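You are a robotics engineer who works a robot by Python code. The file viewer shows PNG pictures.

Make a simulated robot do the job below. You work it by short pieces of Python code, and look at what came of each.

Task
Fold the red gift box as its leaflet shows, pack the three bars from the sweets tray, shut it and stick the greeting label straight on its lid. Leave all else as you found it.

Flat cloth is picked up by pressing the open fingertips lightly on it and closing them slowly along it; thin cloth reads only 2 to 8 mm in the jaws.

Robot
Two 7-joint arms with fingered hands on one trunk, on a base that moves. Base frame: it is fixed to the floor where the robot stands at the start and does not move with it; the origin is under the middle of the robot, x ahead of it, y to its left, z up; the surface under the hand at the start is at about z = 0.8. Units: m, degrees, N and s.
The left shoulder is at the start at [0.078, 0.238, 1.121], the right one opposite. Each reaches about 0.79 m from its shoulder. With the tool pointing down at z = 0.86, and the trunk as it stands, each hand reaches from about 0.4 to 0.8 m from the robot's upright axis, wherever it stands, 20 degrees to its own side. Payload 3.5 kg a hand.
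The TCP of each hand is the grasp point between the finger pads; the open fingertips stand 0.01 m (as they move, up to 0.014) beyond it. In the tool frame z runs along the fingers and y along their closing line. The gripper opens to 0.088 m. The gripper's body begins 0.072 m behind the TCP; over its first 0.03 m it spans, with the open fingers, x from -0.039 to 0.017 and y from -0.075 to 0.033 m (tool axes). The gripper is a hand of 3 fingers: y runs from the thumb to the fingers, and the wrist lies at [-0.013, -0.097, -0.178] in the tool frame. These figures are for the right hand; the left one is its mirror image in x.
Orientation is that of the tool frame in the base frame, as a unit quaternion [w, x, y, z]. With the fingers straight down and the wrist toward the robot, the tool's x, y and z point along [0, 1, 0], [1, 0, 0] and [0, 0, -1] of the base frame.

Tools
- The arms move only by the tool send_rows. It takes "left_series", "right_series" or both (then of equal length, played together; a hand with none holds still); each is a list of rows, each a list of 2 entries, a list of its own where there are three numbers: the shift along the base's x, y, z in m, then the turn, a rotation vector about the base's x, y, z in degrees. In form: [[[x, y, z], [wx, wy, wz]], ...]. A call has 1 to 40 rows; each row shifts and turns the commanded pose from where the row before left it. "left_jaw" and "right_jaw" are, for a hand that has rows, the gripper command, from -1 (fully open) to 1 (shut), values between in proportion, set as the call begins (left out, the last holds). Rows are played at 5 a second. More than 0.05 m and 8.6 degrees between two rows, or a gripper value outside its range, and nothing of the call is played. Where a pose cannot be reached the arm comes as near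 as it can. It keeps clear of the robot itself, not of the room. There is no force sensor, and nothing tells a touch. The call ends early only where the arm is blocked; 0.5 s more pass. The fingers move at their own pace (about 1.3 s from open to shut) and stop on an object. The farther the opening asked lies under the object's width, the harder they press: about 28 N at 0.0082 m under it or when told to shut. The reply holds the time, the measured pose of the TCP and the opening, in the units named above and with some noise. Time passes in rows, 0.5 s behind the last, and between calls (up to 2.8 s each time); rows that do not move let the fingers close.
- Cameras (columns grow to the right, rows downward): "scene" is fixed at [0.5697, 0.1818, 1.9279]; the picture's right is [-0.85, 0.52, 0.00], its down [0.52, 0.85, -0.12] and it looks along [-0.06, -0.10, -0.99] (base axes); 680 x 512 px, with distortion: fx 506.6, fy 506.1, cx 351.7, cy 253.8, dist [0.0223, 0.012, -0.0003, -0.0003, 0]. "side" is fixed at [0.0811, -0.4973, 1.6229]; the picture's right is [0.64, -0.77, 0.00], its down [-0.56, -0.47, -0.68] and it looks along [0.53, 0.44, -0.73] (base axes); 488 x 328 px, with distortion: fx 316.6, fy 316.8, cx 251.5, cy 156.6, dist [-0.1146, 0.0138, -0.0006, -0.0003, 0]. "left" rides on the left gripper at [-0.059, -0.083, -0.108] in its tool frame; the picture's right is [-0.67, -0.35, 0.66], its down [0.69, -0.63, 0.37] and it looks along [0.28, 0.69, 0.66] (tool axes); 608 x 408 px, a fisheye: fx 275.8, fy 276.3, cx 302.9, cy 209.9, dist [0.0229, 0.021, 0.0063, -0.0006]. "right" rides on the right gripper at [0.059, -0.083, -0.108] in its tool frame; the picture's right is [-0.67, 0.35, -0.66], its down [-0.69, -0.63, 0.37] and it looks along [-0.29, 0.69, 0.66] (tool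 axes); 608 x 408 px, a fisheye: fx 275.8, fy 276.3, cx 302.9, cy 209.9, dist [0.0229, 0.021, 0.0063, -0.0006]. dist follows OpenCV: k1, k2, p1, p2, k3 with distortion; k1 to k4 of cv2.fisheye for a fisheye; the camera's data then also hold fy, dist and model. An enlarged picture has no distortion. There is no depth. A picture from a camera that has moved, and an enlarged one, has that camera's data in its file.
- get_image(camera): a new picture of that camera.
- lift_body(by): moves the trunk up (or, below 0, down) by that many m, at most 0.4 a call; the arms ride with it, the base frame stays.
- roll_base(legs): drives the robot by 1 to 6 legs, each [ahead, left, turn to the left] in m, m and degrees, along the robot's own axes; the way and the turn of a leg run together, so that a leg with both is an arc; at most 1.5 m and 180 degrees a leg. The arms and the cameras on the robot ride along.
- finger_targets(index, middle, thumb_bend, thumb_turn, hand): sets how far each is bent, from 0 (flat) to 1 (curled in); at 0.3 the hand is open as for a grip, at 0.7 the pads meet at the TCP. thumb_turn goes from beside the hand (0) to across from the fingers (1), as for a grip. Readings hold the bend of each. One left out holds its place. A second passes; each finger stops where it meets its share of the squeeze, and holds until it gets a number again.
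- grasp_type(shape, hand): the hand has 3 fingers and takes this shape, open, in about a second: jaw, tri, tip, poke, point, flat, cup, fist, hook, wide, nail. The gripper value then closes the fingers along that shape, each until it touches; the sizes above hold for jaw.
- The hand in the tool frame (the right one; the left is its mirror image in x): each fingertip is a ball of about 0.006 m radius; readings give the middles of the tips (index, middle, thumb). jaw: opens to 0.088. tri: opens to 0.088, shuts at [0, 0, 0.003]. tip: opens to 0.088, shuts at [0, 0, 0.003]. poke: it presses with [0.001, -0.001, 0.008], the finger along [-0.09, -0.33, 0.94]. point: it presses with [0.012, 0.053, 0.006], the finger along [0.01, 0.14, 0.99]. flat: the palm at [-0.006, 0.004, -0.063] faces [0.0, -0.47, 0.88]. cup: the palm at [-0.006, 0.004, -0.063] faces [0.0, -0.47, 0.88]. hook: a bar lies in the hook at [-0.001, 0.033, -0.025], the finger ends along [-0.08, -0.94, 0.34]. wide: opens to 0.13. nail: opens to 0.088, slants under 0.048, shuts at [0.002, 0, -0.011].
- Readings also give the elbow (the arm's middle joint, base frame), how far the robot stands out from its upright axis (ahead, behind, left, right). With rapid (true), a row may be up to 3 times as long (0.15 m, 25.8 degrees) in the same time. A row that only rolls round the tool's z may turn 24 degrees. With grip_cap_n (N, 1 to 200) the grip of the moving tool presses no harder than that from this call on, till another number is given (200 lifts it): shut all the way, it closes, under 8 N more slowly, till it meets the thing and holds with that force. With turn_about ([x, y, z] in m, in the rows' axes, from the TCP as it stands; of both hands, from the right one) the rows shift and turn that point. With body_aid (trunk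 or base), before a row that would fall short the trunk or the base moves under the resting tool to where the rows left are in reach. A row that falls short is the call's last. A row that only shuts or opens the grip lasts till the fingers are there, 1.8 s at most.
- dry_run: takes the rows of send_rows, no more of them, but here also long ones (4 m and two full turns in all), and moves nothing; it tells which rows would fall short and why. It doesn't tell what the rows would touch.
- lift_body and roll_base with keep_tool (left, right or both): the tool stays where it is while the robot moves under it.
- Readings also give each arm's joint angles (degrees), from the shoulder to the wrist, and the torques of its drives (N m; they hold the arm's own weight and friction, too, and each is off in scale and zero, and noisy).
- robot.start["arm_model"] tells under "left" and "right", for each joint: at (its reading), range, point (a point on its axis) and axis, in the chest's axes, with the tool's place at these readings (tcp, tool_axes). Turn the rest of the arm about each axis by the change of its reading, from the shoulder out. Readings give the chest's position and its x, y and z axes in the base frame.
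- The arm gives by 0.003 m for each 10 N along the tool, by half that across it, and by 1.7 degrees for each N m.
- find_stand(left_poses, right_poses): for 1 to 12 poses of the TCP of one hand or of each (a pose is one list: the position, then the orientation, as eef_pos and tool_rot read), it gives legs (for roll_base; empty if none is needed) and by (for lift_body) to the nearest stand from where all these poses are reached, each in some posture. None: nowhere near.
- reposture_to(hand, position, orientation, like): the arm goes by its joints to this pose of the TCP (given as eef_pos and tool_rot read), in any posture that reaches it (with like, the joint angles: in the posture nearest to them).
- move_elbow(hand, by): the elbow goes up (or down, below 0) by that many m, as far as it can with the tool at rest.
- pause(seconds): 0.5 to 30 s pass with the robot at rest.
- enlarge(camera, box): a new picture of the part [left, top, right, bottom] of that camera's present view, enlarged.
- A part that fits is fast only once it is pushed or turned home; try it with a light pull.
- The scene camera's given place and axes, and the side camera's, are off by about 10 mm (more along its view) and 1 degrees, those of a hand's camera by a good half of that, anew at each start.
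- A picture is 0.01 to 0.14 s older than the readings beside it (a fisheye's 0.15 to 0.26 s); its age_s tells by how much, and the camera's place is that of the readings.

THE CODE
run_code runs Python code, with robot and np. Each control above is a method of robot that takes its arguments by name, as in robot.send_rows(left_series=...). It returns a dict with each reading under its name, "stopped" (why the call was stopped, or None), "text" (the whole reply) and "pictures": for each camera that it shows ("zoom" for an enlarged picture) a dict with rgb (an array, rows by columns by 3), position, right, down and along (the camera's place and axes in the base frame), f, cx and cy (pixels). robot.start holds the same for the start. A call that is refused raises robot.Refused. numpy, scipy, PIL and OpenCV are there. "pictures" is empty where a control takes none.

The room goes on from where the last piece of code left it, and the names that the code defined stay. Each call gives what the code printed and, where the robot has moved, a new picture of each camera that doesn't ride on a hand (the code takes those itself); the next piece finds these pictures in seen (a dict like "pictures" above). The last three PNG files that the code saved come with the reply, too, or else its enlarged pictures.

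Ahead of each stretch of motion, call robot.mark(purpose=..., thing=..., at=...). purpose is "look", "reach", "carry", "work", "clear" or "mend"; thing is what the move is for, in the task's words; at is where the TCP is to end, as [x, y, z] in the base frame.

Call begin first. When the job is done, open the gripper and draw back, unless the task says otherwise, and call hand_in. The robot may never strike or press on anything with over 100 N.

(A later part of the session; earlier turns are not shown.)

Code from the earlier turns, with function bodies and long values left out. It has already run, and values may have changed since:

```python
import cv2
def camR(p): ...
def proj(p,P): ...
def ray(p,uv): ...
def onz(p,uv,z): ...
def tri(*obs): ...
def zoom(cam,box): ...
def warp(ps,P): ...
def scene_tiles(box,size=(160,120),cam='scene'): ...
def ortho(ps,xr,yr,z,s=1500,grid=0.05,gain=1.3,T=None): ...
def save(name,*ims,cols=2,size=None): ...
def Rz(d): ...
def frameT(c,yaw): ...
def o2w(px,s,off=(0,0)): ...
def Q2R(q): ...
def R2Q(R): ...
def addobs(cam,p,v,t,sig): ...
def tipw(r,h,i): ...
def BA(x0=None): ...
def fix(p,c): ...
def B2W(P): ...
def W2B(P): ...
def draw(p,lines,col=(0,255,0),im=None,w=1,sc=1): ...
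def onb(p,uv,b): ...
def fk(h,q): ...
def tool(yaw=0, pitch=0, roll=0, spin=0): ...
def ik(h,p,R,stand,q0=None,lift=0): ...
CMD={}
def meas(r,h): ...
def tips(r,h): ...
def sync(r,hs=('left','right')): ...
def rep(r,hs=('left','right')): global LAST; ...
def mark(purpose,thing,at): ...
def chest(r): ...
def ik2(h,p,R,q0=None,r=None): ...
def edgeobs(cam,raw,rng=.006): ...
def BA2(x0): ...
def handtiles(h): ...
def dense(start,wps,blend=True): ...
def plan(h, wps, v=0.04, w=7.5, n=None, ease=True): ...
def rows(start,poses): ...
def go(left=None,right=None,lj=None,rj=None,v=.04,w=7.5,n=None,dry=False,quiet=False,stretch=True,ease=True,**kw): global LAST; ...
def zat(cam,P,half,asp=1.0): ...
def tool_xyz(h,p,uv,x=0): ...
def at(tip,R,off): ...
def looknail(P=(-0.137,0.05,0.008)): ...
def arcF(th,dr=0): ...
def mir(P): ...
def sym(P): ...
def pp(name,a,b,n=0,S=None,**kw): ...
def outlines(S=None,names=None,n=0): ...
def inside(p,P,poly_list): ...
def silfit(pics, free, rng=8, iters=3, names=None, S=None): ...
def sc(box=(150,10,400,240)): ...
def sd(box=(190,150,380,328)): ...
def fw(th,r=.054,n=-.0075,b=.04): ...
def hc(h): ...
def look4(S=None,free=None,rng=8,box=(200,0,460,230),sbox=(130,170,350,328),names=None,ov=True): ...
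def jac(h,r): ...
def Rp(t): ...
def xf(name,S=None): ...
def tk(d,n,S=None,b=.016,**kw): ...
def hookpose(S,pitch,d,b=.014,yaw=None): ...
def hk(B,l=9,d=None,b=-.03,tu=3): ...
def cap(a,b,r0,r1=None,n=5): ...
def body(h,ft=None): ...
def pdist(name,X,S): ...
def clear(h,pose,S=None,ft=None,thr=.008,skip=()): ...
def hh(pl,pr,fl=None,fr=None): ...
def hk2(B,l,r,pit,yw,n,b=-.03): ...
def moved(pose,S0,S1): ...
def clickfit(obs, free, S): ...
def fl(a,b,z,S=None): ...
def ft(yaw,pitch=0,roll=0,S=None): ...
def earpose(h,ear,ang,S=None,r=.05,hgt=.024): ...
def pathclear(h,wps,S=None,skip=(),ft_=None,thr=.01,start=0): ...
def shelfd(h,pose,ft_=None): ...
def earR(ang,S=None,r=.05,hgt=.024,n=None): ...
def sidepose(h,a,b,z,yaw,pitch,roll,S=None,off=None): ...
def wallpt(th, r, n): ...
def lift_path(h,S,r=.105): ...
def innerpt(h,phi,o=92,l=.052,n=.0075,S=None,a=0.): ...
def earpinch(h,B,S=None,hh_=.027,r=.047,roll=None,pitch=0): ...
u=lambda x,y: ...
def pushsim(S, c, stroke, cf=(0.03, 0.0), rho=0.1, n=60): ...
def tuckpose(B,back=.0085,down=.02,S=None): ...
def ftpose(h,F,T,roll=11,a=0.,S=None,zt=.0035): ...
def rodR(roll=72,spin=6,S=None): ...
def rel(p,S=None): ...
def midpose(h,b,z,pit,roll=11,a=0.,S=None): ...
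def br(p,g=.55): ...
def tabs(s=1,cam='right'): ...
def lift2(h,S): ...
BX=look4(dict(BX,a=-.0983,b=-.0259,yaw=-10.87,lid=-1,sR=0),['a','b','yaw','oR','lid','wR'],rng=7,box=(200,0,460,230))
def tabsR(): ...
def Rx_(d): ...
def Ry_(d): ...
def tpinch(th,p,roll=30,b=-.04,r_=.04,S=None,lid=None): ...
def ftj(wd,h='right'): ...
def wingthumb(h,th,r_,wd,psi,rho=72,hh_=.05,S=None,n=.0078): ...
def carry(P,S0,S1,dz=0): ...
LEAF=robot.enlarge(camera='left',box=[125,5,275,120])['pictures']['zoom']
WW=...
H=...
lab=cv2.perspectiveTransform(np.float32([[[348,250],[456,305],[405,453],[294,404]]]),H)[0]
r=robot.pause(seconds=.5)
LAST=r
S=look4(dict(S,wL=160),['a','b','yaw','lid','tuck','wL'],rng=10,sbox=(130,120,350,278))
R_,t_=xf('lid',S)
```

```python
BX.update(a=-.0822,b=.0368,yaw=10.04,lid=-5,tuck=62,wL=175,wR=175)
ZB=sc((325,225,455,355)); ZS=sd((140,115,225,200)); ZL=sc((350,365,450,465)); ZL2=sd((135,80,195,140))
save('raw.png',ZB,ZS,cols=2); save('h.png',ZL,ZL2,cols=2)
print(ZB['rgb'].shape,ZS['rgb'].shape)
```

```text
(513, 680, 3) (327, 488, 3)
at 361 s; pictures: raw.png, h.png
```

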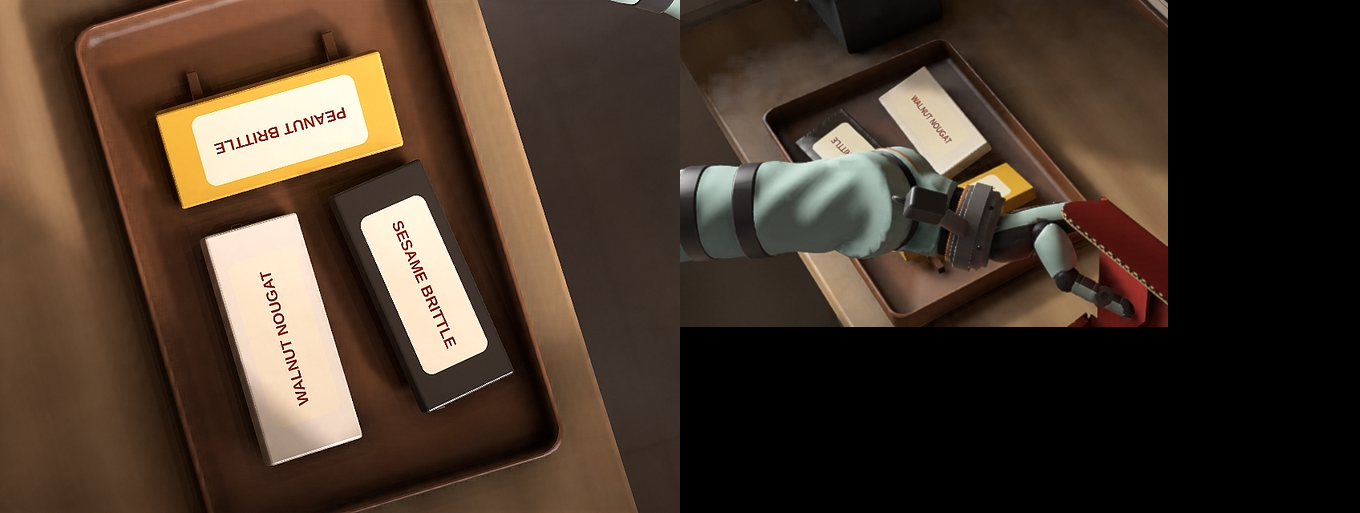

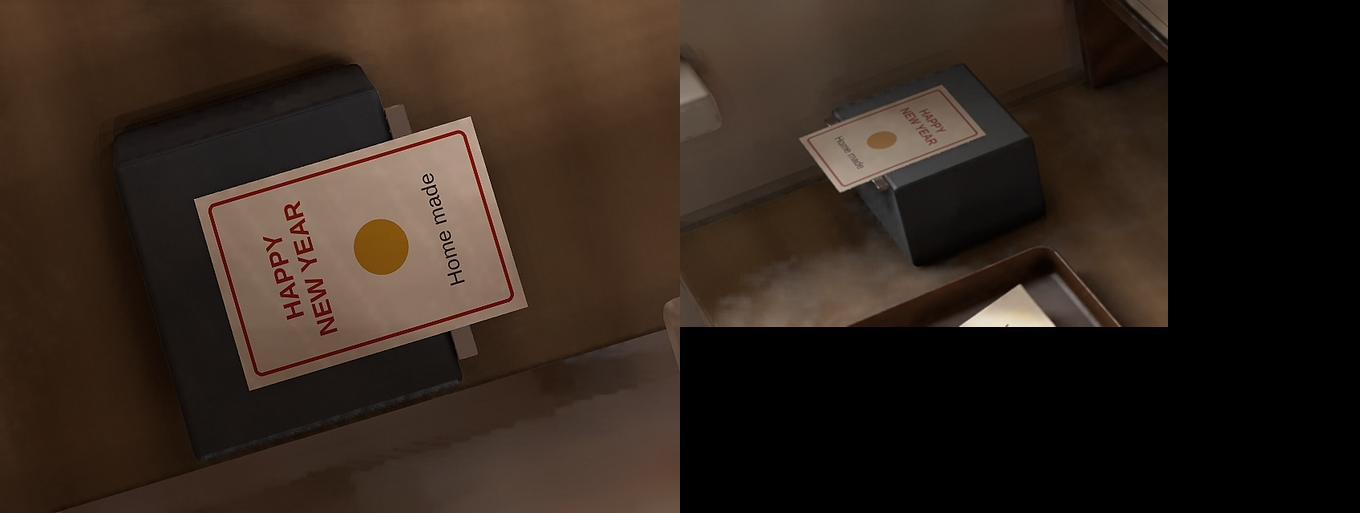

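```python
for u,v in (((270,464),(243,67)),((361,437),(199,94)),((200,238),(310,147))):
    X,e=tri((ZB,u),(ZS,v)); print('walnut',W2B(X).round(4),np.round(e,4))
X,e=tri((ZB,(157,114)),(ZS,(350,187))); print('peanut',W2B(X).round(4),np.round(e,4))
X,e=tri((ZB,(180,208)),(ZS,(323,162))); print('peanut',W2B(X).round(4),np.round(e,4))
X,e=tri((ZB,(428,411)),(ZS,(162,109))); print('sesame',W2B(X).round(4),np.round(e,4))
LABC=[]
for u,v in (((194,199),(306,131)),((470,116),(160,193)),((528,307),(119,138)),((249,390),(262,85))):
    X,e=tri((ZL,u),(ZL2,v)); print('label',W2B(X).round(4),np.round(e,4)); LABC.append(W2B(X))
def rect(p,uv,z):
    P=W2B(onz(p,np.array(uv,float),.8+z)); e1=(P[1]-P[0]+P[2]-P[3])/2; e2=(P[3]-P[0]+P[2]-P[1])/2
    return P.mean(0).round(4),np.linalg.norm(e1).round(4),np.linalg.norm(e2).round(4),np.degrees(np.arctan2(e1[1],e1[0])).round(1),np.degrees(np.arctan2(e2[1],e2[0])).round(1)
for z in (.025,.035):
    print('walnut',rect(ZB,[(200,238),(270,464),(361,437),(297,213)],z))
    print('peanut',rect(ZB,[(381,55),(157,114),(182,208),(403,147)],z))
    print('sesame',rect(ZB,[(331,196),(426,411),(513,372),(420,161)],z))
```

```text
walnut [0.0091 0.5281 0.0321] [0.0013 0.0013]
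walnut [-0.0417  0.5282  0.0226] [0. 0.]
walnut [0.0118 0.3993 0.0252] [0.0005 0.0005]
peanut [0.0148 0.3274 0.0327] [0.0011 0.0011]
peanut [0.0162 0.3804 0.0189] [0.0021 0.0021]
sesame [-0.0809  0.5249  0.0268] [0.0003 0.0003]
label [0.0466 0.6404 0.0812] [0.0001 0.0001]
label [-0.067   0.6413  0.0759] [0.0004 0.0004]
label [-0.0669  0.7169  0.0771] [0.0004 0.0004]
label [0.0466 0.7165 0.0775] [0.0004 0.0004]
walnut (array([-0.0155,  0.4641,  0.025 ]), np.float64(0.1281), np.float64(0.0536), np.float64(90.1), np.float64(179.0))
peanut (array([-0.0477,  0.3546,  0.025 ]), np.float64(0.1282), np.float64(0.0535), np.float64(-1.3), np.float64(87.5))
sesame (array([-0.098,  0.458,  0.025]), np.float64(0.1272), np.float64(0.0527), np.float64(96.9), np.float64(-173.7))
walnut (array([-0.0152,  0.464 ,  0.035 ]), np.float64(0.1269), np.float64(0.0531), np.float64(90.1), np.float64(179.0))
peanut (array([-0.0471,  0.3556,  0.035 ]), np.float64(0.1271), np.float64(0.0531), np.float64(-1.3), np.float64(87.5))
sesame (array([-0.0969,  0.458 ,  0.035 ]), np.float64(0.1261), np.float64(0.0522), np.float64(96.9), np.float64(-173.7))
at 361 s; pictures: none, as the robot has not moved
```

```python
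ST=dict(BX,a=-.070,b=.04,yaw=0)
Lp=carry(CMD['left'],BX,ST,.001); Rp=carry(CMD['right'],BX,ST,.003)
print(ik2('left',*Lp),ik2('right',*Rp))
mark('carry','gift box',Lp[0])
go(left=[Lp],right=[Rp],v=.008,w=3)
S=look4(ST,['a','b','yaw','lid','tuck'],rng=10,sbox=(130,120,350,278))
```

```text
(array([ 34.,  24., -21.,  71., 107., -43.,  23.]), 0.0, array([-0.36,  0.35,  0.19]), array([-0.08,  0.27,  0.17])) (array([ 54.,  42., -72.,  77.,  47.,   9.,  94.]), 0.0, array([-0.3 , -0.36,  0.28]), array([-0.1 , -0.19,  0.16]))
t 362.2 stopped None
  left p [0.0076 0.0976 0.1275] err mm [-0.6  1.   0.6] deg [-0.3 -0.2  0. ] w 0.0051 bend [0.72, 0.71, 0.63, 1.0] 
    tips [[0.0115, 0.0952, 0.1345], [0.0091, 0.0959, 0.1173], [-0.0046, 0.0971, 0.1293]] 
    q [34.8, 28.9, -27.6, 73.2, 112.2, -37.0, 20.7] tq [12.04, 2.65, 3.24, 5.28, 0.46, 0.15, 0.15] elbow [-0.35  0.38  0.2 ]
  right p [ 0.0048 -0.0214  0.1189] err mm [ 4.2 -1.9 -1.3] deg [0.3 0.4 0.1] w 0.008 bend [0.7, 0.69, 0.67, 1.0] 
    tips [[0.0135, -0.0187, 0.1233], [0.0122, -0.0219, 0.1098], [-0.0003, -0.02, 0.1178]] 
    q [55.8, 43.1, -75.4, 77.3, 54.3, 11.2, 87.9] tq [10.84, 1.09, 5.93, 3.81, -0.19, 0.51, -0.23] elbow [-0.29 -0.36  0.29]
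439 pts, med mm 0.98 {'a': -0.0739, 'b': 0.0382, 'yaw': 0.9868, 'lid': -7.462, 'tuck': 59.7957}
at 362 s; pictures: scene, side, h.png
```

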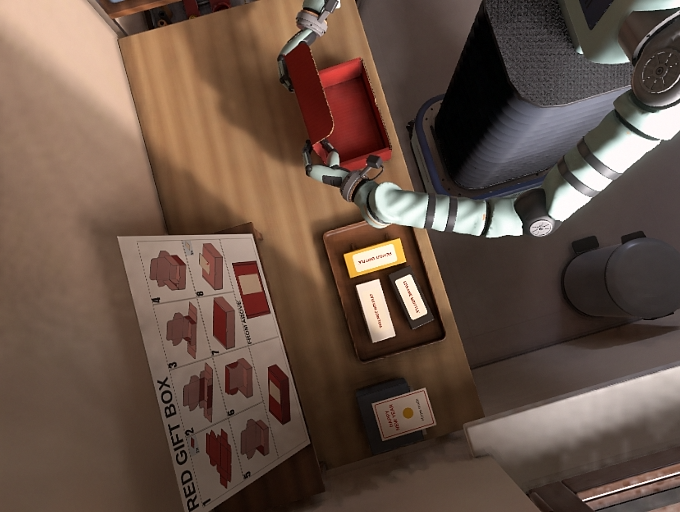

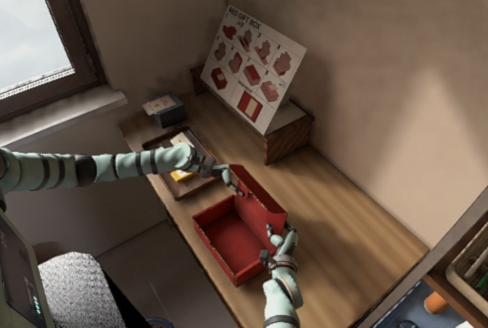

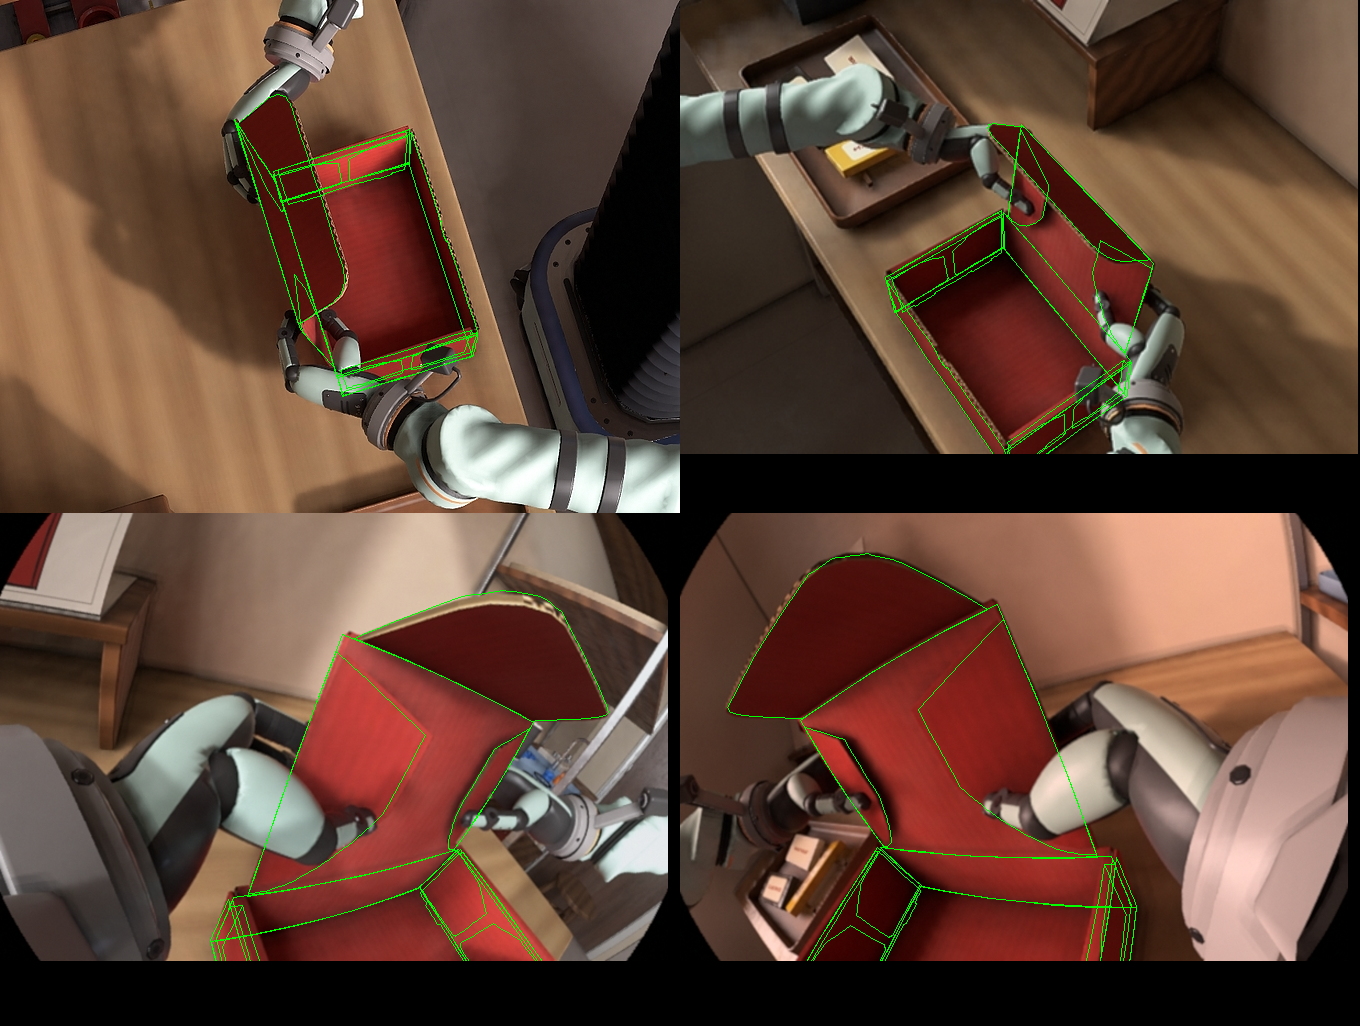

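```python
BX.update(a=-.0735,b=.0382,yaw=.8,lid=-7,tuck=61)
S88=dict(BX,wL=88,wR=88)
def relpath(h):
    return [wingthumb(h,150,.043,.03,2,hh_=.055,n=.009)[0]+(.012,),wingthumb(h,120,.043,.055,6,hh_=.055,n=.009)[0]+(.016,),wingthumb(h,88,.043,.07,10,hh_=.055,n=.012)[0]+(.02,)]
RL=relpath('left'); RR=relpath('right')
Rwait=wingthumb('right',88,.06,.07,22,hh_=.055,n=.04)[0]
WAL=np.array([-.0155,.464]); RW=tool(0,0,0)
Llook=(np.array([WAL[0]-.004,WAL[1],.085]),RW)
Lmid=(np.array([-.005,.25,.135]),tool(5,0,-50))
Lmid2=(np.array([-.018,.40,.12]),tool(0,0,-12))
keep=dict(CMD); CMD['left']=RL[-1][:2]; CMD['right']=RR[-1][:2]
pathclear('left',[Lmid,Lmid2,Llook],S=S88,ft_=ftj(.07,'left'),thr=.02); pathclear('right',[Rwait],S=S88,ft_=ftj(.07),thr=.02)
CMD.update(keep)
go(left=RL+[Lmid,Lmid2,Llook],right=RR+[Rwait],dry=True,stretch=False,v=.04)
print(shelfd('right',Rwait,ftj(.07)))
```

```text
left 40 steps: thumb-wL:13@0
right 6 steps: thumb-wR:9@0
16 rows: every row is in reach
0.105
at 362 s; pictures: scene, side
```

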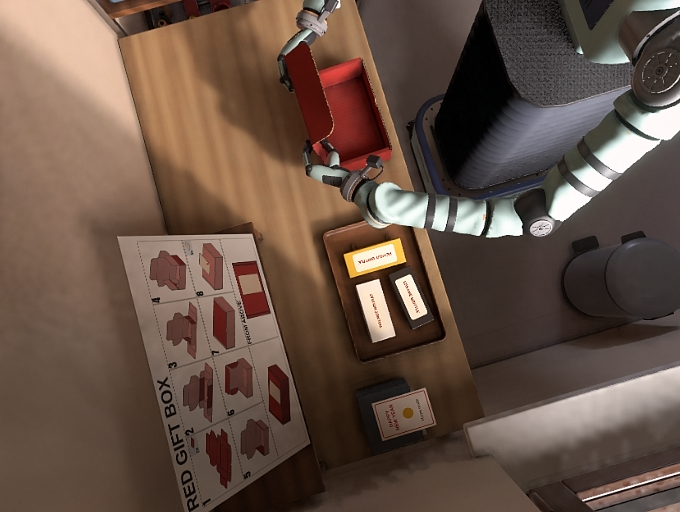

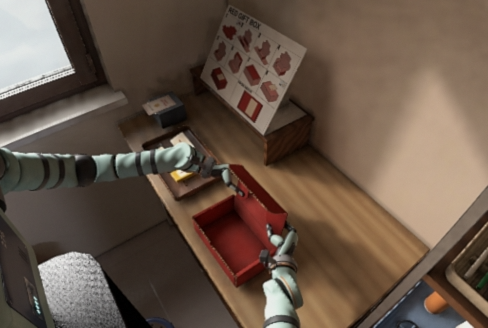

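```python
mark('clear','wings of the lid',Rwait[0])
go(left=[wingthumb('left',127,.043,.038,6,hh_=.055,n=.007)[0]],right=[wingthumb('right',127,.043,.038,6,hh_=.055,n=.007)[0]],lj=.14,rj=.14,n=3,quiet=True,grip_cap_n=200)
mark('reach','walnut bar',[WAL[0],WAL[1],.016])
go(left=RL[2:]+[Lmid,Lmid2,Llook],right=RR[2:]+[Rwait],lj=-.55,rj=-.6,stretch=False,v=.04)
S=look4(S88,['a','b','yaw','lid','tuck','wL','wR'],rng=12,sbox=(130,120,350,278))
```

```text
t 367.5 stopped None
  left p [-0.0208  0.4627  0.087 ] err mm [-1.3 -1.3  2. ] deg [-0.2  0.1 -0.2] w 0.069 bend [0.39, 0.39, 0.38, 0.99] 
    tips [[0.0197, 0.4574, 0.0845], [0.0192, 0.4716, 0.084], [-0.0617, 0.463, 0.0837]] 
    q [36.5, 68.4, -40.5, 80.1, 76.6, -50.7, 33.5] tq [10.28, 10.25, 6.14, 1.18, -0.07, 0.26, 0.06] elbow [-0.4   0.52  0.33]
  right p [-0.0114 -0.1173  0.1328] err mm [ 1.4  0.5 -0.5] deg [ 0.5  0.2 -0. ] w 0.0725 bend [0.38, 0.38, 0.38, 0.99] 
    tips [[0.0287, -0.1272, 0.1359], [0.0266, -0.1305, 0.1226], [-0.0501, -0.0995, 0.133]] 
    q [20.6, 35.3, -25.8, 95.8, 43.7, -21.1, 85.3] tq [7.12, 3.2, 4.49, 5.52, -0.19, 0.42, -0.14] elbow [-0.43 -0.38  0.18]
481 pts, med mm 0.7 {'a': -0.0685, 'b': 0.0499, 'yaw': 2.623, 'lid': -2.6985, 'tuck': 62.1391, 'wL': 98.8409, 'wR': 71.7709}
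at 368 s; pictures: scene, side, h.png
```

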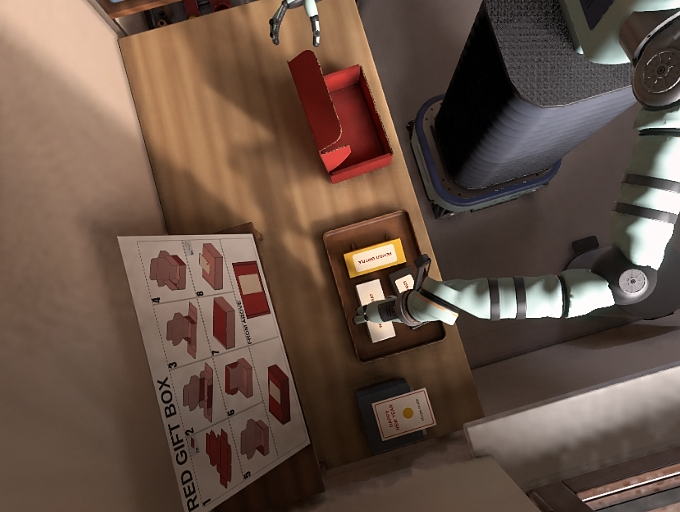

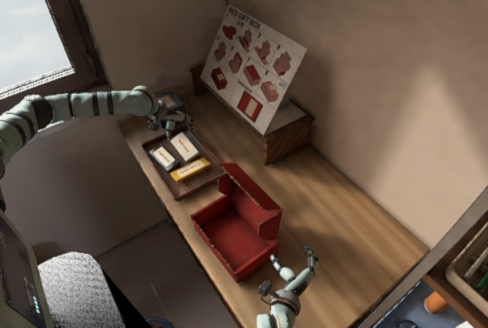

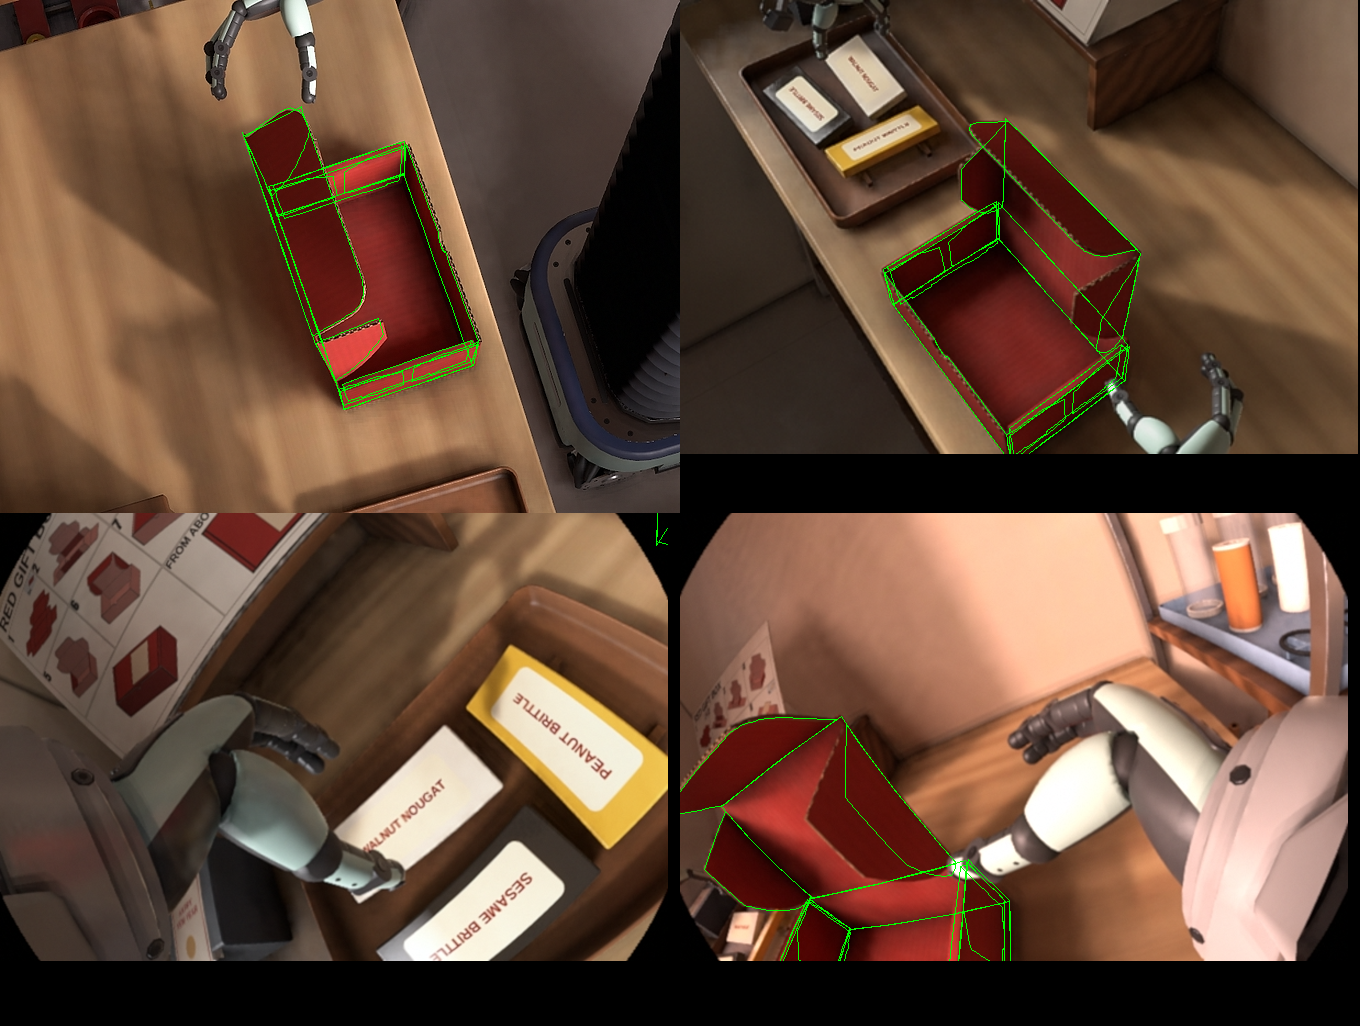

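```python
S=silfit([sc((200,0,460,230)),sd((130,120,350,278)),hc('right')],['a','b','yaw','lid','tuck','wL','wR'],rng=6,S=dict(S,wR=105)); BX.update({k:S[k] for k in ('a','b','yaw','lid','tuck','wL','wR')})
ZS=sd((148,128,218,188)); ZH=fix(zoom('left',(290,110,608,400)),'left'); ZH2=fix(zoom('left',(290,180,470,370)),'left')
save('raw.png',br(ZS),size=2); save('h.png',ZH,ZH2,cols=2)
```

```text
414 pts, med mm 0.43 {'a': -0.0687, 'b': 0.05, 'yaw': 2.7091, 'lid': -2.729, 'tuck': 62.1528, 'wL': 99.3865, 'wR': 108.8257}
at 368 s; pictures: raw.png, h.png
```

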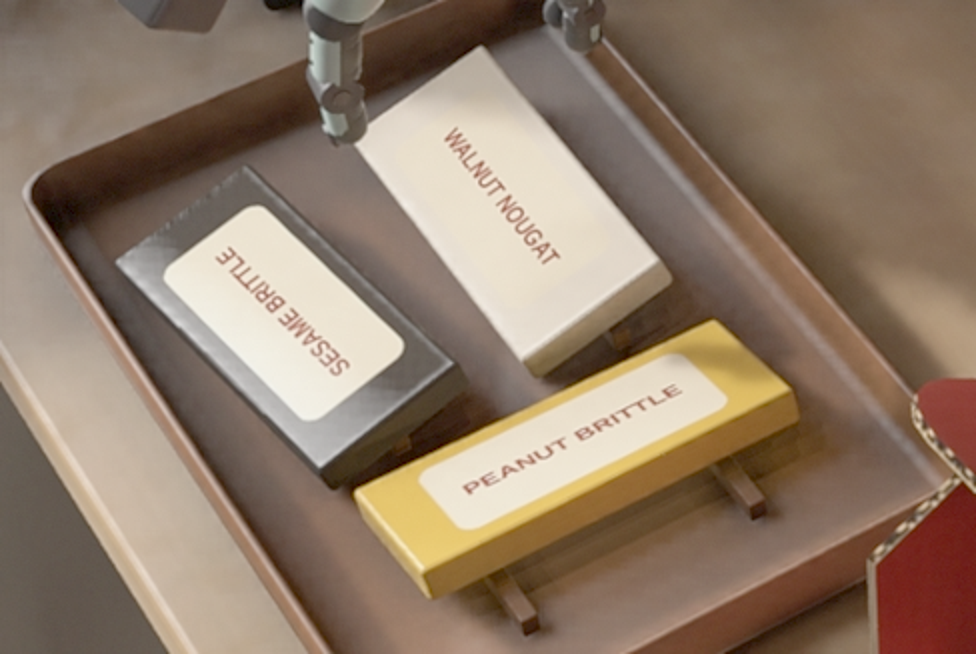

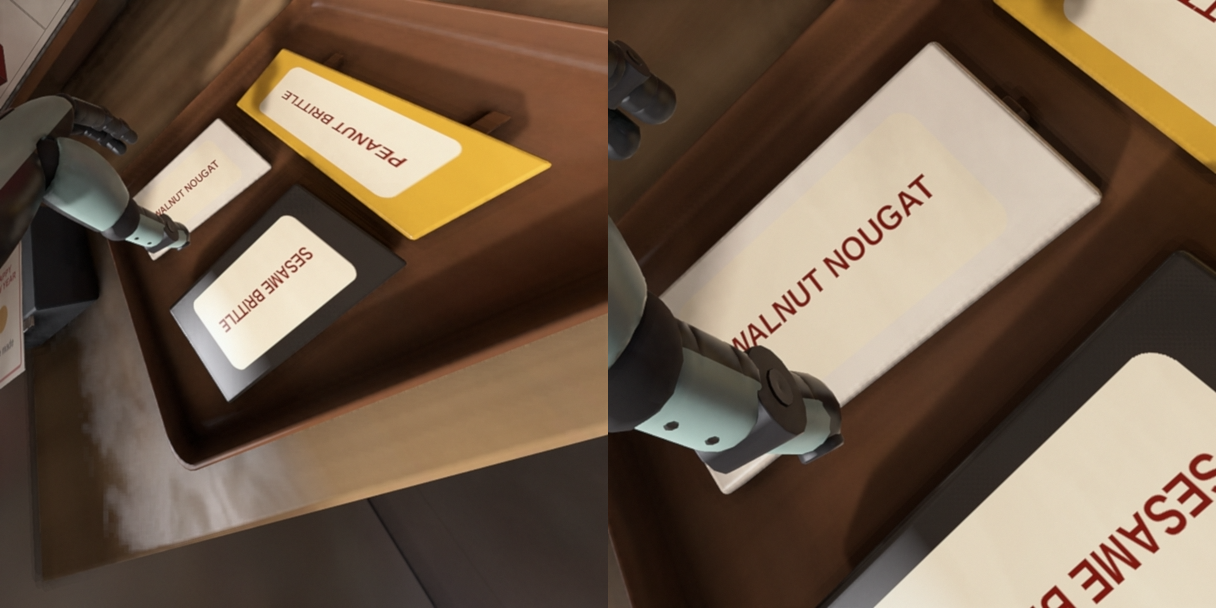

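```python
h2=lambda u:(u[0]/2,u[1]/2)
obs={'W':[[(ZB,(200,238)),(ZH2,(325,42)),(ZS,h2((661,262)))],[(ZB,(297,213)),(ZH2,(493,196)),(ZS,h2((524,360)))],[(ZB,(361,437)),(ZH2,(117,492))],[(ZB,(270,464)),(ZS,h2((482,46)))]],
'P':[[(ZB,(157,114)),(ZH,(283,49)),(ZS,h2((793,390)))],[(ZB,(181,208)),(ZH,(237,104)),(ZS,h2((714,320)))],[(ZB,(403,147)),(ZH,(414,239)),(ZS,h2((354,490)))],[(ZB,(381,54)),(ZH,(551,165)),(ZS,h2((421,572)))]],
'S':[[(ZB,(331,196)),(ZH,(296,185)),(ZS,h2((455,363)))],[(ZB,(420,161)),(ZH,(406,262)),(ZS,h2((321,470)))],[(ZB,(513,372)),(ZH,(228,401)),(ZS,h2((117,262)))],[(ZB,(426,411)),(ZH,(171,310)),(ZS,h2((245,166)))]]}
BAR={}
for k,v in obs.items():
    P=[]
    for o in v:
        X,e=tri(*o); P.append(W2B(X)); print(k,W2B(X).round(4),np.round(np.array(e)*1000,1))
    BAR[k]=np.array(P); print('  centre',BAR[k].mean(0).round(4))
for X,ub in ((BAR['P'][3],(432,598)),(BAR['P'][0],(800,420)),(BAR['W'][1],(535,378))):
    ts=np.linspace(0,.03,301); uv=proj(ZS,B2W(X[None]-ts[:,None]*[0,0,1])); d=uv-uv[0]
    ut={(432,598):(421,572),(800,420):(793,390),(535,378):(524,360)}[ub]
    print('thick',ts[np.argmin(np.linalg.norm(d-(np.array(ub)-ut)/2,axis=1))])
```

```text
W [0.0112 0.3996 0.0319] [1.1 0.3 1.3]
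W [-0.0423  0.3998  0.0184] [1.5 1.7 0.8]
W [-0.0407  0.5279  0.0151] [1.6 1.6]
W [0.0099 0.5278 0.0325] [0.5 0.5]
  centre [-0.0155  0.4638  0.0245]
P [0.0169 0.3271 0.0313] [1.2 1.3 0.6]
P [0.0173 0.3795 0.0182] [0.4 0.7 0.9]
P [-0.1104  0.3806  0.0174] [1.4 2.4 1.3]
P [-0.1112  0.3286  0.03  ] [2.2 2.7 0.8]
  centre [-0.0468  0.3539  0.0242]
S [-0.0638  0.3979  0.032 ] [0.5 1.3 1.7]
S [-0.1161  0.3913  0.0205] [1.6 2.6 1.1]
S [-0.1318  0.5184  0.0156] [1.  2.3 1.5]
S [-0.0799  0.5243  0.0266] [0.4 2.  2.2]
  centre [-0.0979  0.458   0.0237]
thick 0.013099999999999999
thick 0.014499999999999999
thick 0.009399999999999999
at 368 s; pictures: none, as the robot has not moved
```

```python
sync(LAST,['left'])
OFF=np.array([-.001,0,.003])
RW=tool(0,10,0); GW=at([-.0142,.466,.0197],RW,OFF)
mark('reach','walnut bar',GW[0])
go(left=[(GW[0]+[-.004,0,.028],RW),GW+(.012,)],lj=-.46,v=.03)
z=fix(zoom('left',(250,170,470,400)),'left')
save('raw.png',z,br(sd((148,128,218,188))))
```

```text
t 369.0 stopped None
  left p [-0.0131  0.468   0.0224] err mm [ 1.6  1.  -0.3] deg [ 0.1 -0.   0.2] w 0.0636 bend [0.41, 0.41, 0.42, 0.99] 
    tips [[0.0244, 0.4636, 0.0252], [0.0245, 0.4771, 0.0252], [-0.051, 0.4675, 0.0131]] 
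    q [28.8, 61.2, -38.7, 74.2, 57.7, -30.7, 32.0] tq [8.96, 10.11, 5.78, 1.72, -0.1, 0.25, 0.08] elbow [-0.41  0.5   0.28]
at 369 s; pictures: scene, side, raw.png
```

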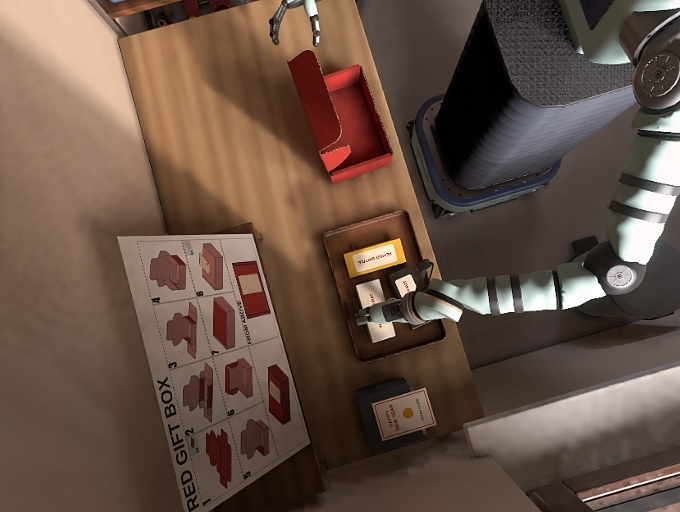

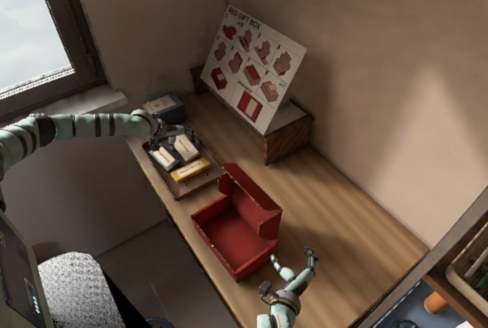

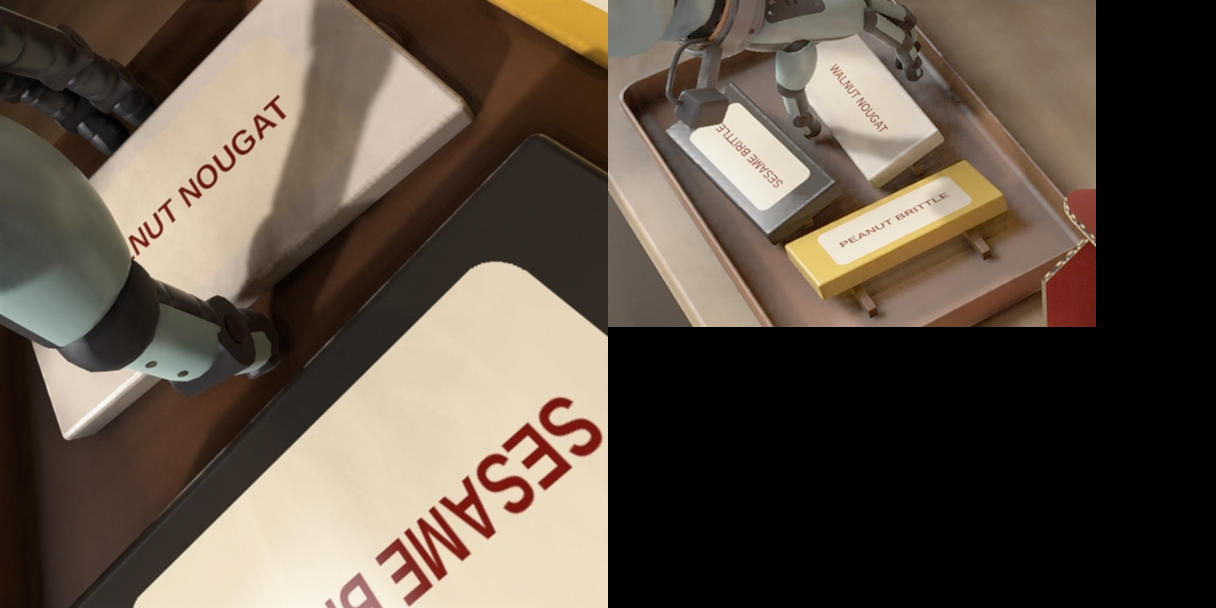

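```python
go(left=[(CMD['left'][0]+[-.001,0,0],CMD['left'][1])],lj=1,n=1,grip_cap_n=14)
mark('carry','walnut bar',fl(-.005,.005,.012))
go(left=[(CMD['left'][0]+[-.002,0,.012],CMD['left'][1],.008),(np.array([-.04,.44,.085]),tool(1,6,0))],v=.03)
ZH=fix(zoom('left',(200,110,520,408)),'left'); ZS=sd((130,100,220,180)); ZB=sc((325,235,455,345))
save('raw.png',ZH,ZS,ZB)
```

```text
t 369.7 stopped None
  left p [-0.0154  0.4678  0.0228] err mm [0.3 0.8 0.1] deg [ 0.1 -0.   0.2] w 0.0573 bend [0.46, 0.47, 0.42, 0.99] 
    tips [[0.0164, 0.4631, 0.0248], [0.0159, 0.4772, 0.0253], [-0.0501, 0.4675, 0.0136]] 
    q [28.6, 61.4, -38.6, 74.5, 57.5, -30.7, 32.2] tq [9.41, 10.37, 5.51, 1.5, 0.04, 0.18, 0.06] elbow [-0.41  0.5   0.28]
Traceback (most recent call last):
  File "code188", line 2, in <module>
    mark('carry','walnut bar',fl(-.005,.005,.012))
                              ~~^^^^^^^^^^^^^^^^^
  File "code56", line 3, in fl
    p=pp('floor',a,b,S=S); p[2]=z; return p
  File "code19", line 25, in pp
    S=dict(S or BX,**kw); R,t=xf(name,S); return R@np.array([a,b,n])+t
                              ~~^^^^^^^^
  File "code35", line 8, in xf
    return Rt@R,Rt@(t-pv)+pv
                    ~^~~
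TypeError: unsupported operand type(s) for -: 'dict' and 'float'
at 370 s; pictures: scene, side
```

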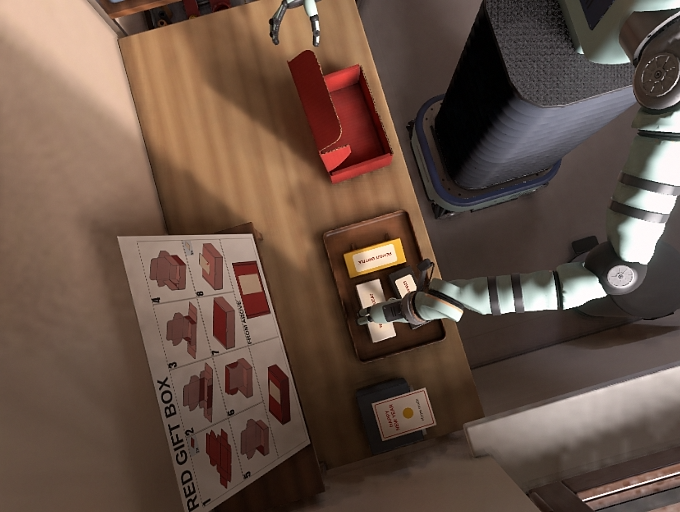

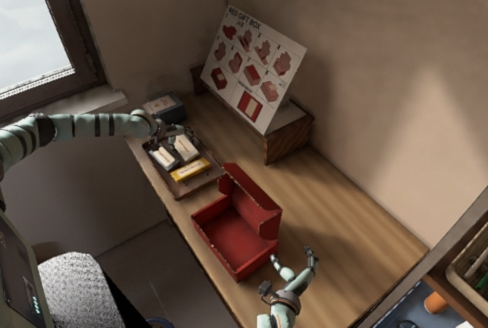

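```python
ZHz=ZH; ZH=.0015
print(rel(fl(.01,.02,.03)))
def grip(h,v,**kw):
    global LAST
    LAST=robot.send_rows(**{h+'_series':[[[0,0,0],[0,0,0]]],h+'_jaw':float(v)},**kw); rep(LAST,[h]); return LAST
grip('left',1,grip_cap_n=14)
assert .046<LAST['left_width']<.056
mark('carry','walnut bar',fl(-.005,.005,.012))
go(left=[(CMD['left'][0]+[-.002,0,.012],CMD['left'][1],.008),(np.array([-.04,.44,.085]),tool(1,6,0))],v=.03)
zh=fix(zoom('left',(200,110,520,408)),'left'); zs=sd((130,100,220,180)); zb=sc((325,235,455,345))
save('raw.png',zh,zs,zb)
```

```text
[0.01 0.02 0.03]
t 370.4 stopped None
  left p [-0.0156  0.4678  0.0223] err mm [ 0.2  0.8 -0.4] deg [-0.1 -0.1  0.2] w 0.0515 bend [0.48, 0.48, 0.45, 0.99] 
    tips [[0.0144, 0.4633, 0.025], [0.0155, 0.4767, 0.024], [-0.0473, 0.4677, 0.0137]] 
    q [28.5, 61.3, -38.6, 74.5, 57.5, -30.7, 32.2] tq [9.85, 10.8, 5.89, 1.69, -0.03, 0.4, 0.02] elbow [-0.41  0.5   0.28]
t 371.9 stopped None
  left p [-0.0396  0.4421  0.0848] err mm [ 0.4  2.1 -0.2] deg [ 0.1 -0.4  0. ] w 0.0516 bend [0.48, 0.48, 0.45, 0.99] 
    tips [[-0.0089, 0.4374, 0.0841], [-0.011, 0.4518, 0.0848], [-0.0732, 0.4418, 0.0777]] 
    q [27.7, 69.8, -35.9, 92.1, 59.8, -46.8, 48.0] tq [8.76, 11.14, 6.68, 1.69, -0.07, 0.4, 0.04] elbow [-0.43  0.53  0.32]
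at 372 s; pictures: scene, side, raw.png
```

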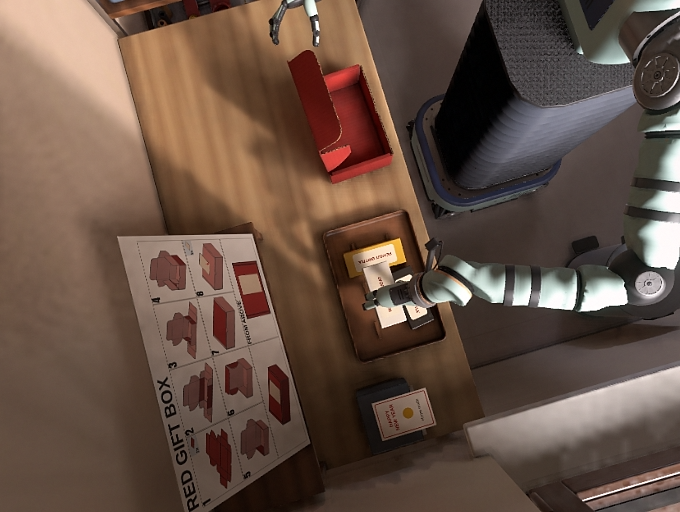

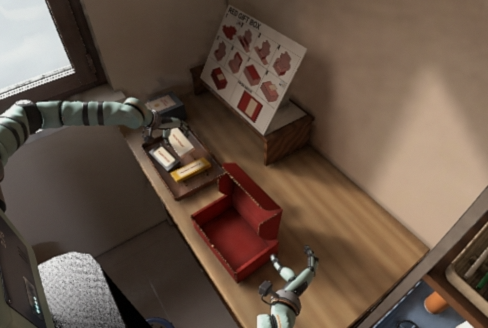

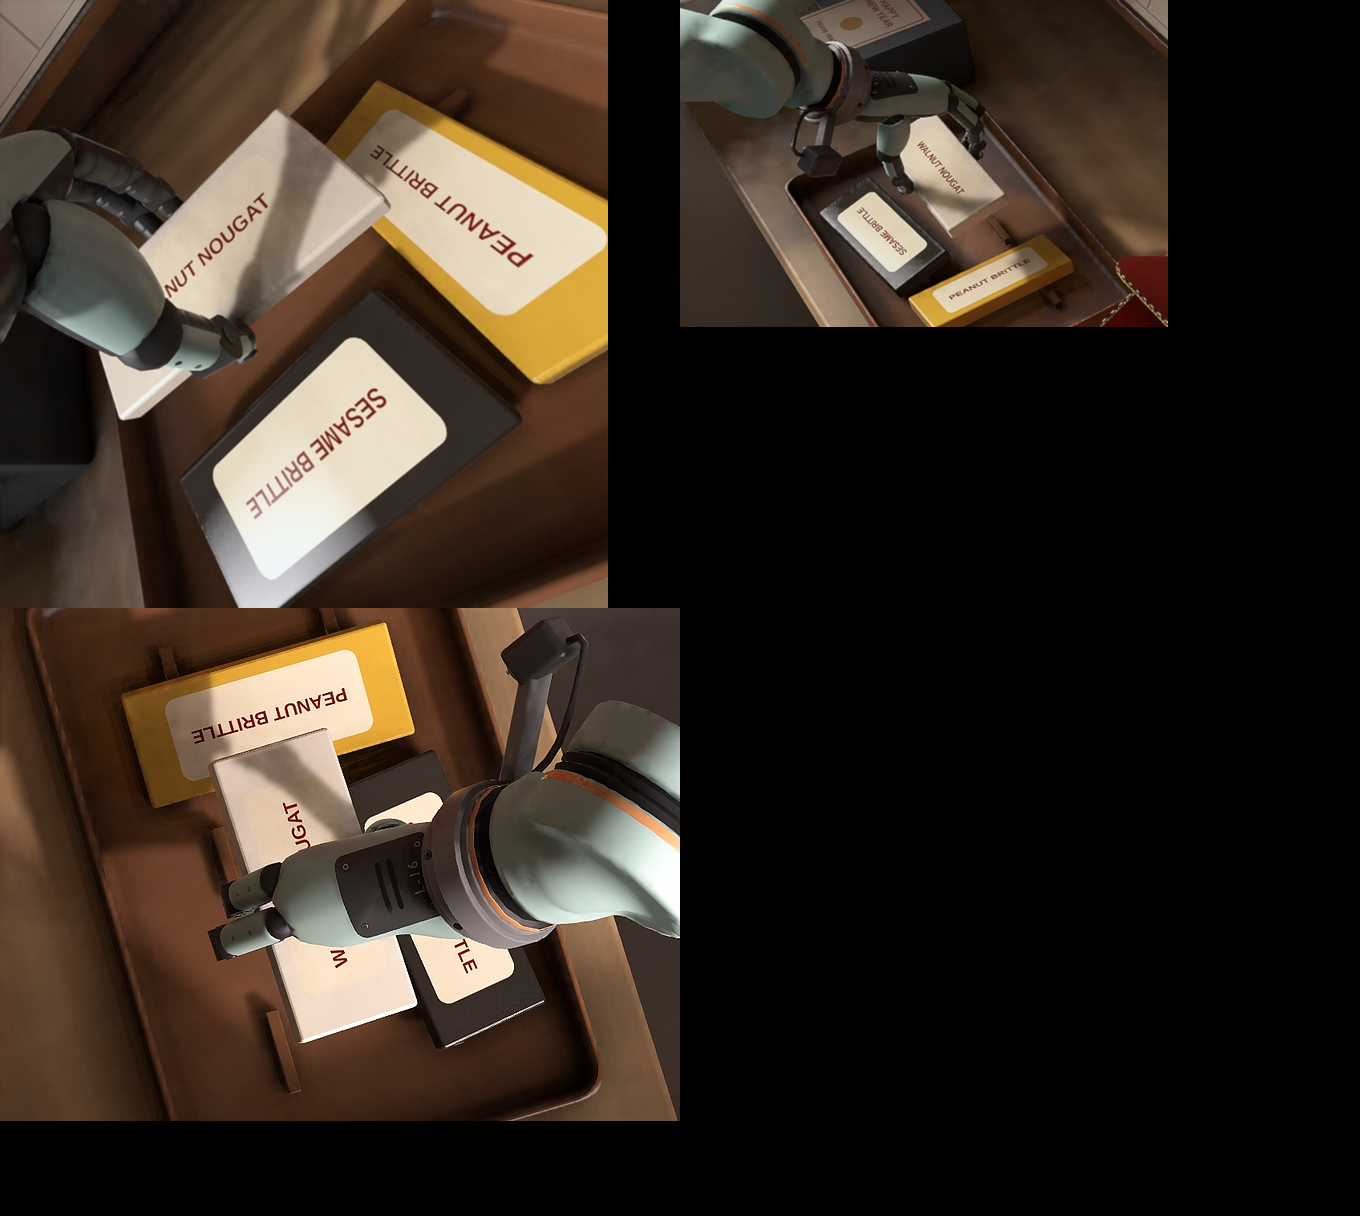

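```python
def inhand(obs,r=None):
    p,R=meas(r or LAST,'left'); P=[]
    for o in obs:
        X,e=tri(*o); P.append(R.T@(W2B(X)-p)); print(P[-1].round(4),np.round(np.array(e)*1000,1))
    return np.array(P)
Q=inhand([[(zb,(211,154)),(zh,(277,110)),(zs,(322,192))],[(zb,(327,120)),(zh,(388,200)),(zs,(266,226))],[(zb,(417,395)),(zh,(122,417))]])
ey=(Q[0]-Q[1]); ex=(Q[2]-Q[1]); print('tilt about x',np.degrees(np.arctan2(-ey[2],ey[1])).round(1),'about y',np.degrees(np.arctan2(ex[2],ex[0])).round(1),'yaw',np.degrees(np.arctan2(ex[1],ex[0])).round(1),'top centre',((Q[0]+Q[2])/2).round(4))
```

```text
[-0.0691  0.0248 -0.0047] [1.6 1.3 1.6]
[-0.0694 -0.0295 -0.0034] [1.4 1.8 1.2]
[ 0.0573 -0.0282  0.0018] [1.7 1.7]
tilt about x 1.4 about y 2.4 yaw 0.6 top centre [-0.0059 -0.0017 -0.0015]
at 372 s; pictures: none, as the robot has not moved
```

```python
def inpath(z,pit=-1):
    Rb=ft(0,pit,0)
    return [(fl(-.058,.20,.108),ft(0,3,0)),(fl(-.056,.07,.108),ft(0,1,0)),(fl(-.02,.012,.095),Rb,.03),(fl(-.005,.008,.06+z/3),Rb,.025),(fl(-.005,.008,z+.008),Rb,.02),(fl(-.005,.008,z),Rb,.006)]
WP=inpath(.0128)
pathclear('left',WP,thr=.015,skip=('floor',)); print([hh(w_[:2],CMD['right']) for w_ in WP[1:]])
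print('rim',W2B(onz(ZB,np.array([(455,95),(555,400),(451,97),(550,402)],float),.8+.027)).round(4))
go(left=WP,v=.045)
zh=fix(zoom('left',(200,110,520,408)),'left'); zs=zat('side',fl(0,0,.02),35); zb=zat('scene',fl(0,0,.02),50)
save('raw.png',zh,zs,zb)
```

```text
left 63 steps: thumb-table:4@62 f0-table:2@62 f1-table:3@62
[(np.float64(0.196), 'f0-thumb'), (np.float64(0.131), 'cam-cam'), (np.float64(0.124), 'cam-thumb'), (np.float64(0.116), 'cam-thumb'), (np.float64(0.116), 'cam-thumb')]
rim [[-0.146   0.363   0.027 ]
 [-0.1487  0.5385  0.027 ]
 [-0.1436  0.3634  0.027 ]
 [-0.1458  0.5388  0.027 ]]
t 375.3 stopped None
  left p [-0.0733  0.0567  0.0149] err mm [ 0.8 -1.   2.1] deg [-0.1 -0.4 -0.2] w 0.0509 bend [0.48, 0.48, 0.46, 1.0] 
    tips [[-0.0427, 0.0529, 0.0105], [-0.0451, 0.0672, 0.0114], [-0.1054, 0.0555, 0.0122]] 
    q [45.5, 20.9, -57.8, 88.1, 39.2, -92.4, 97.4] tq [9.05, 1.66, 3.48, 2.22, 0.24, -0.05, -0.08] elbow [-0.32  0.31  0.21]
at 375 s; pictures: scene, side, raw.png
```

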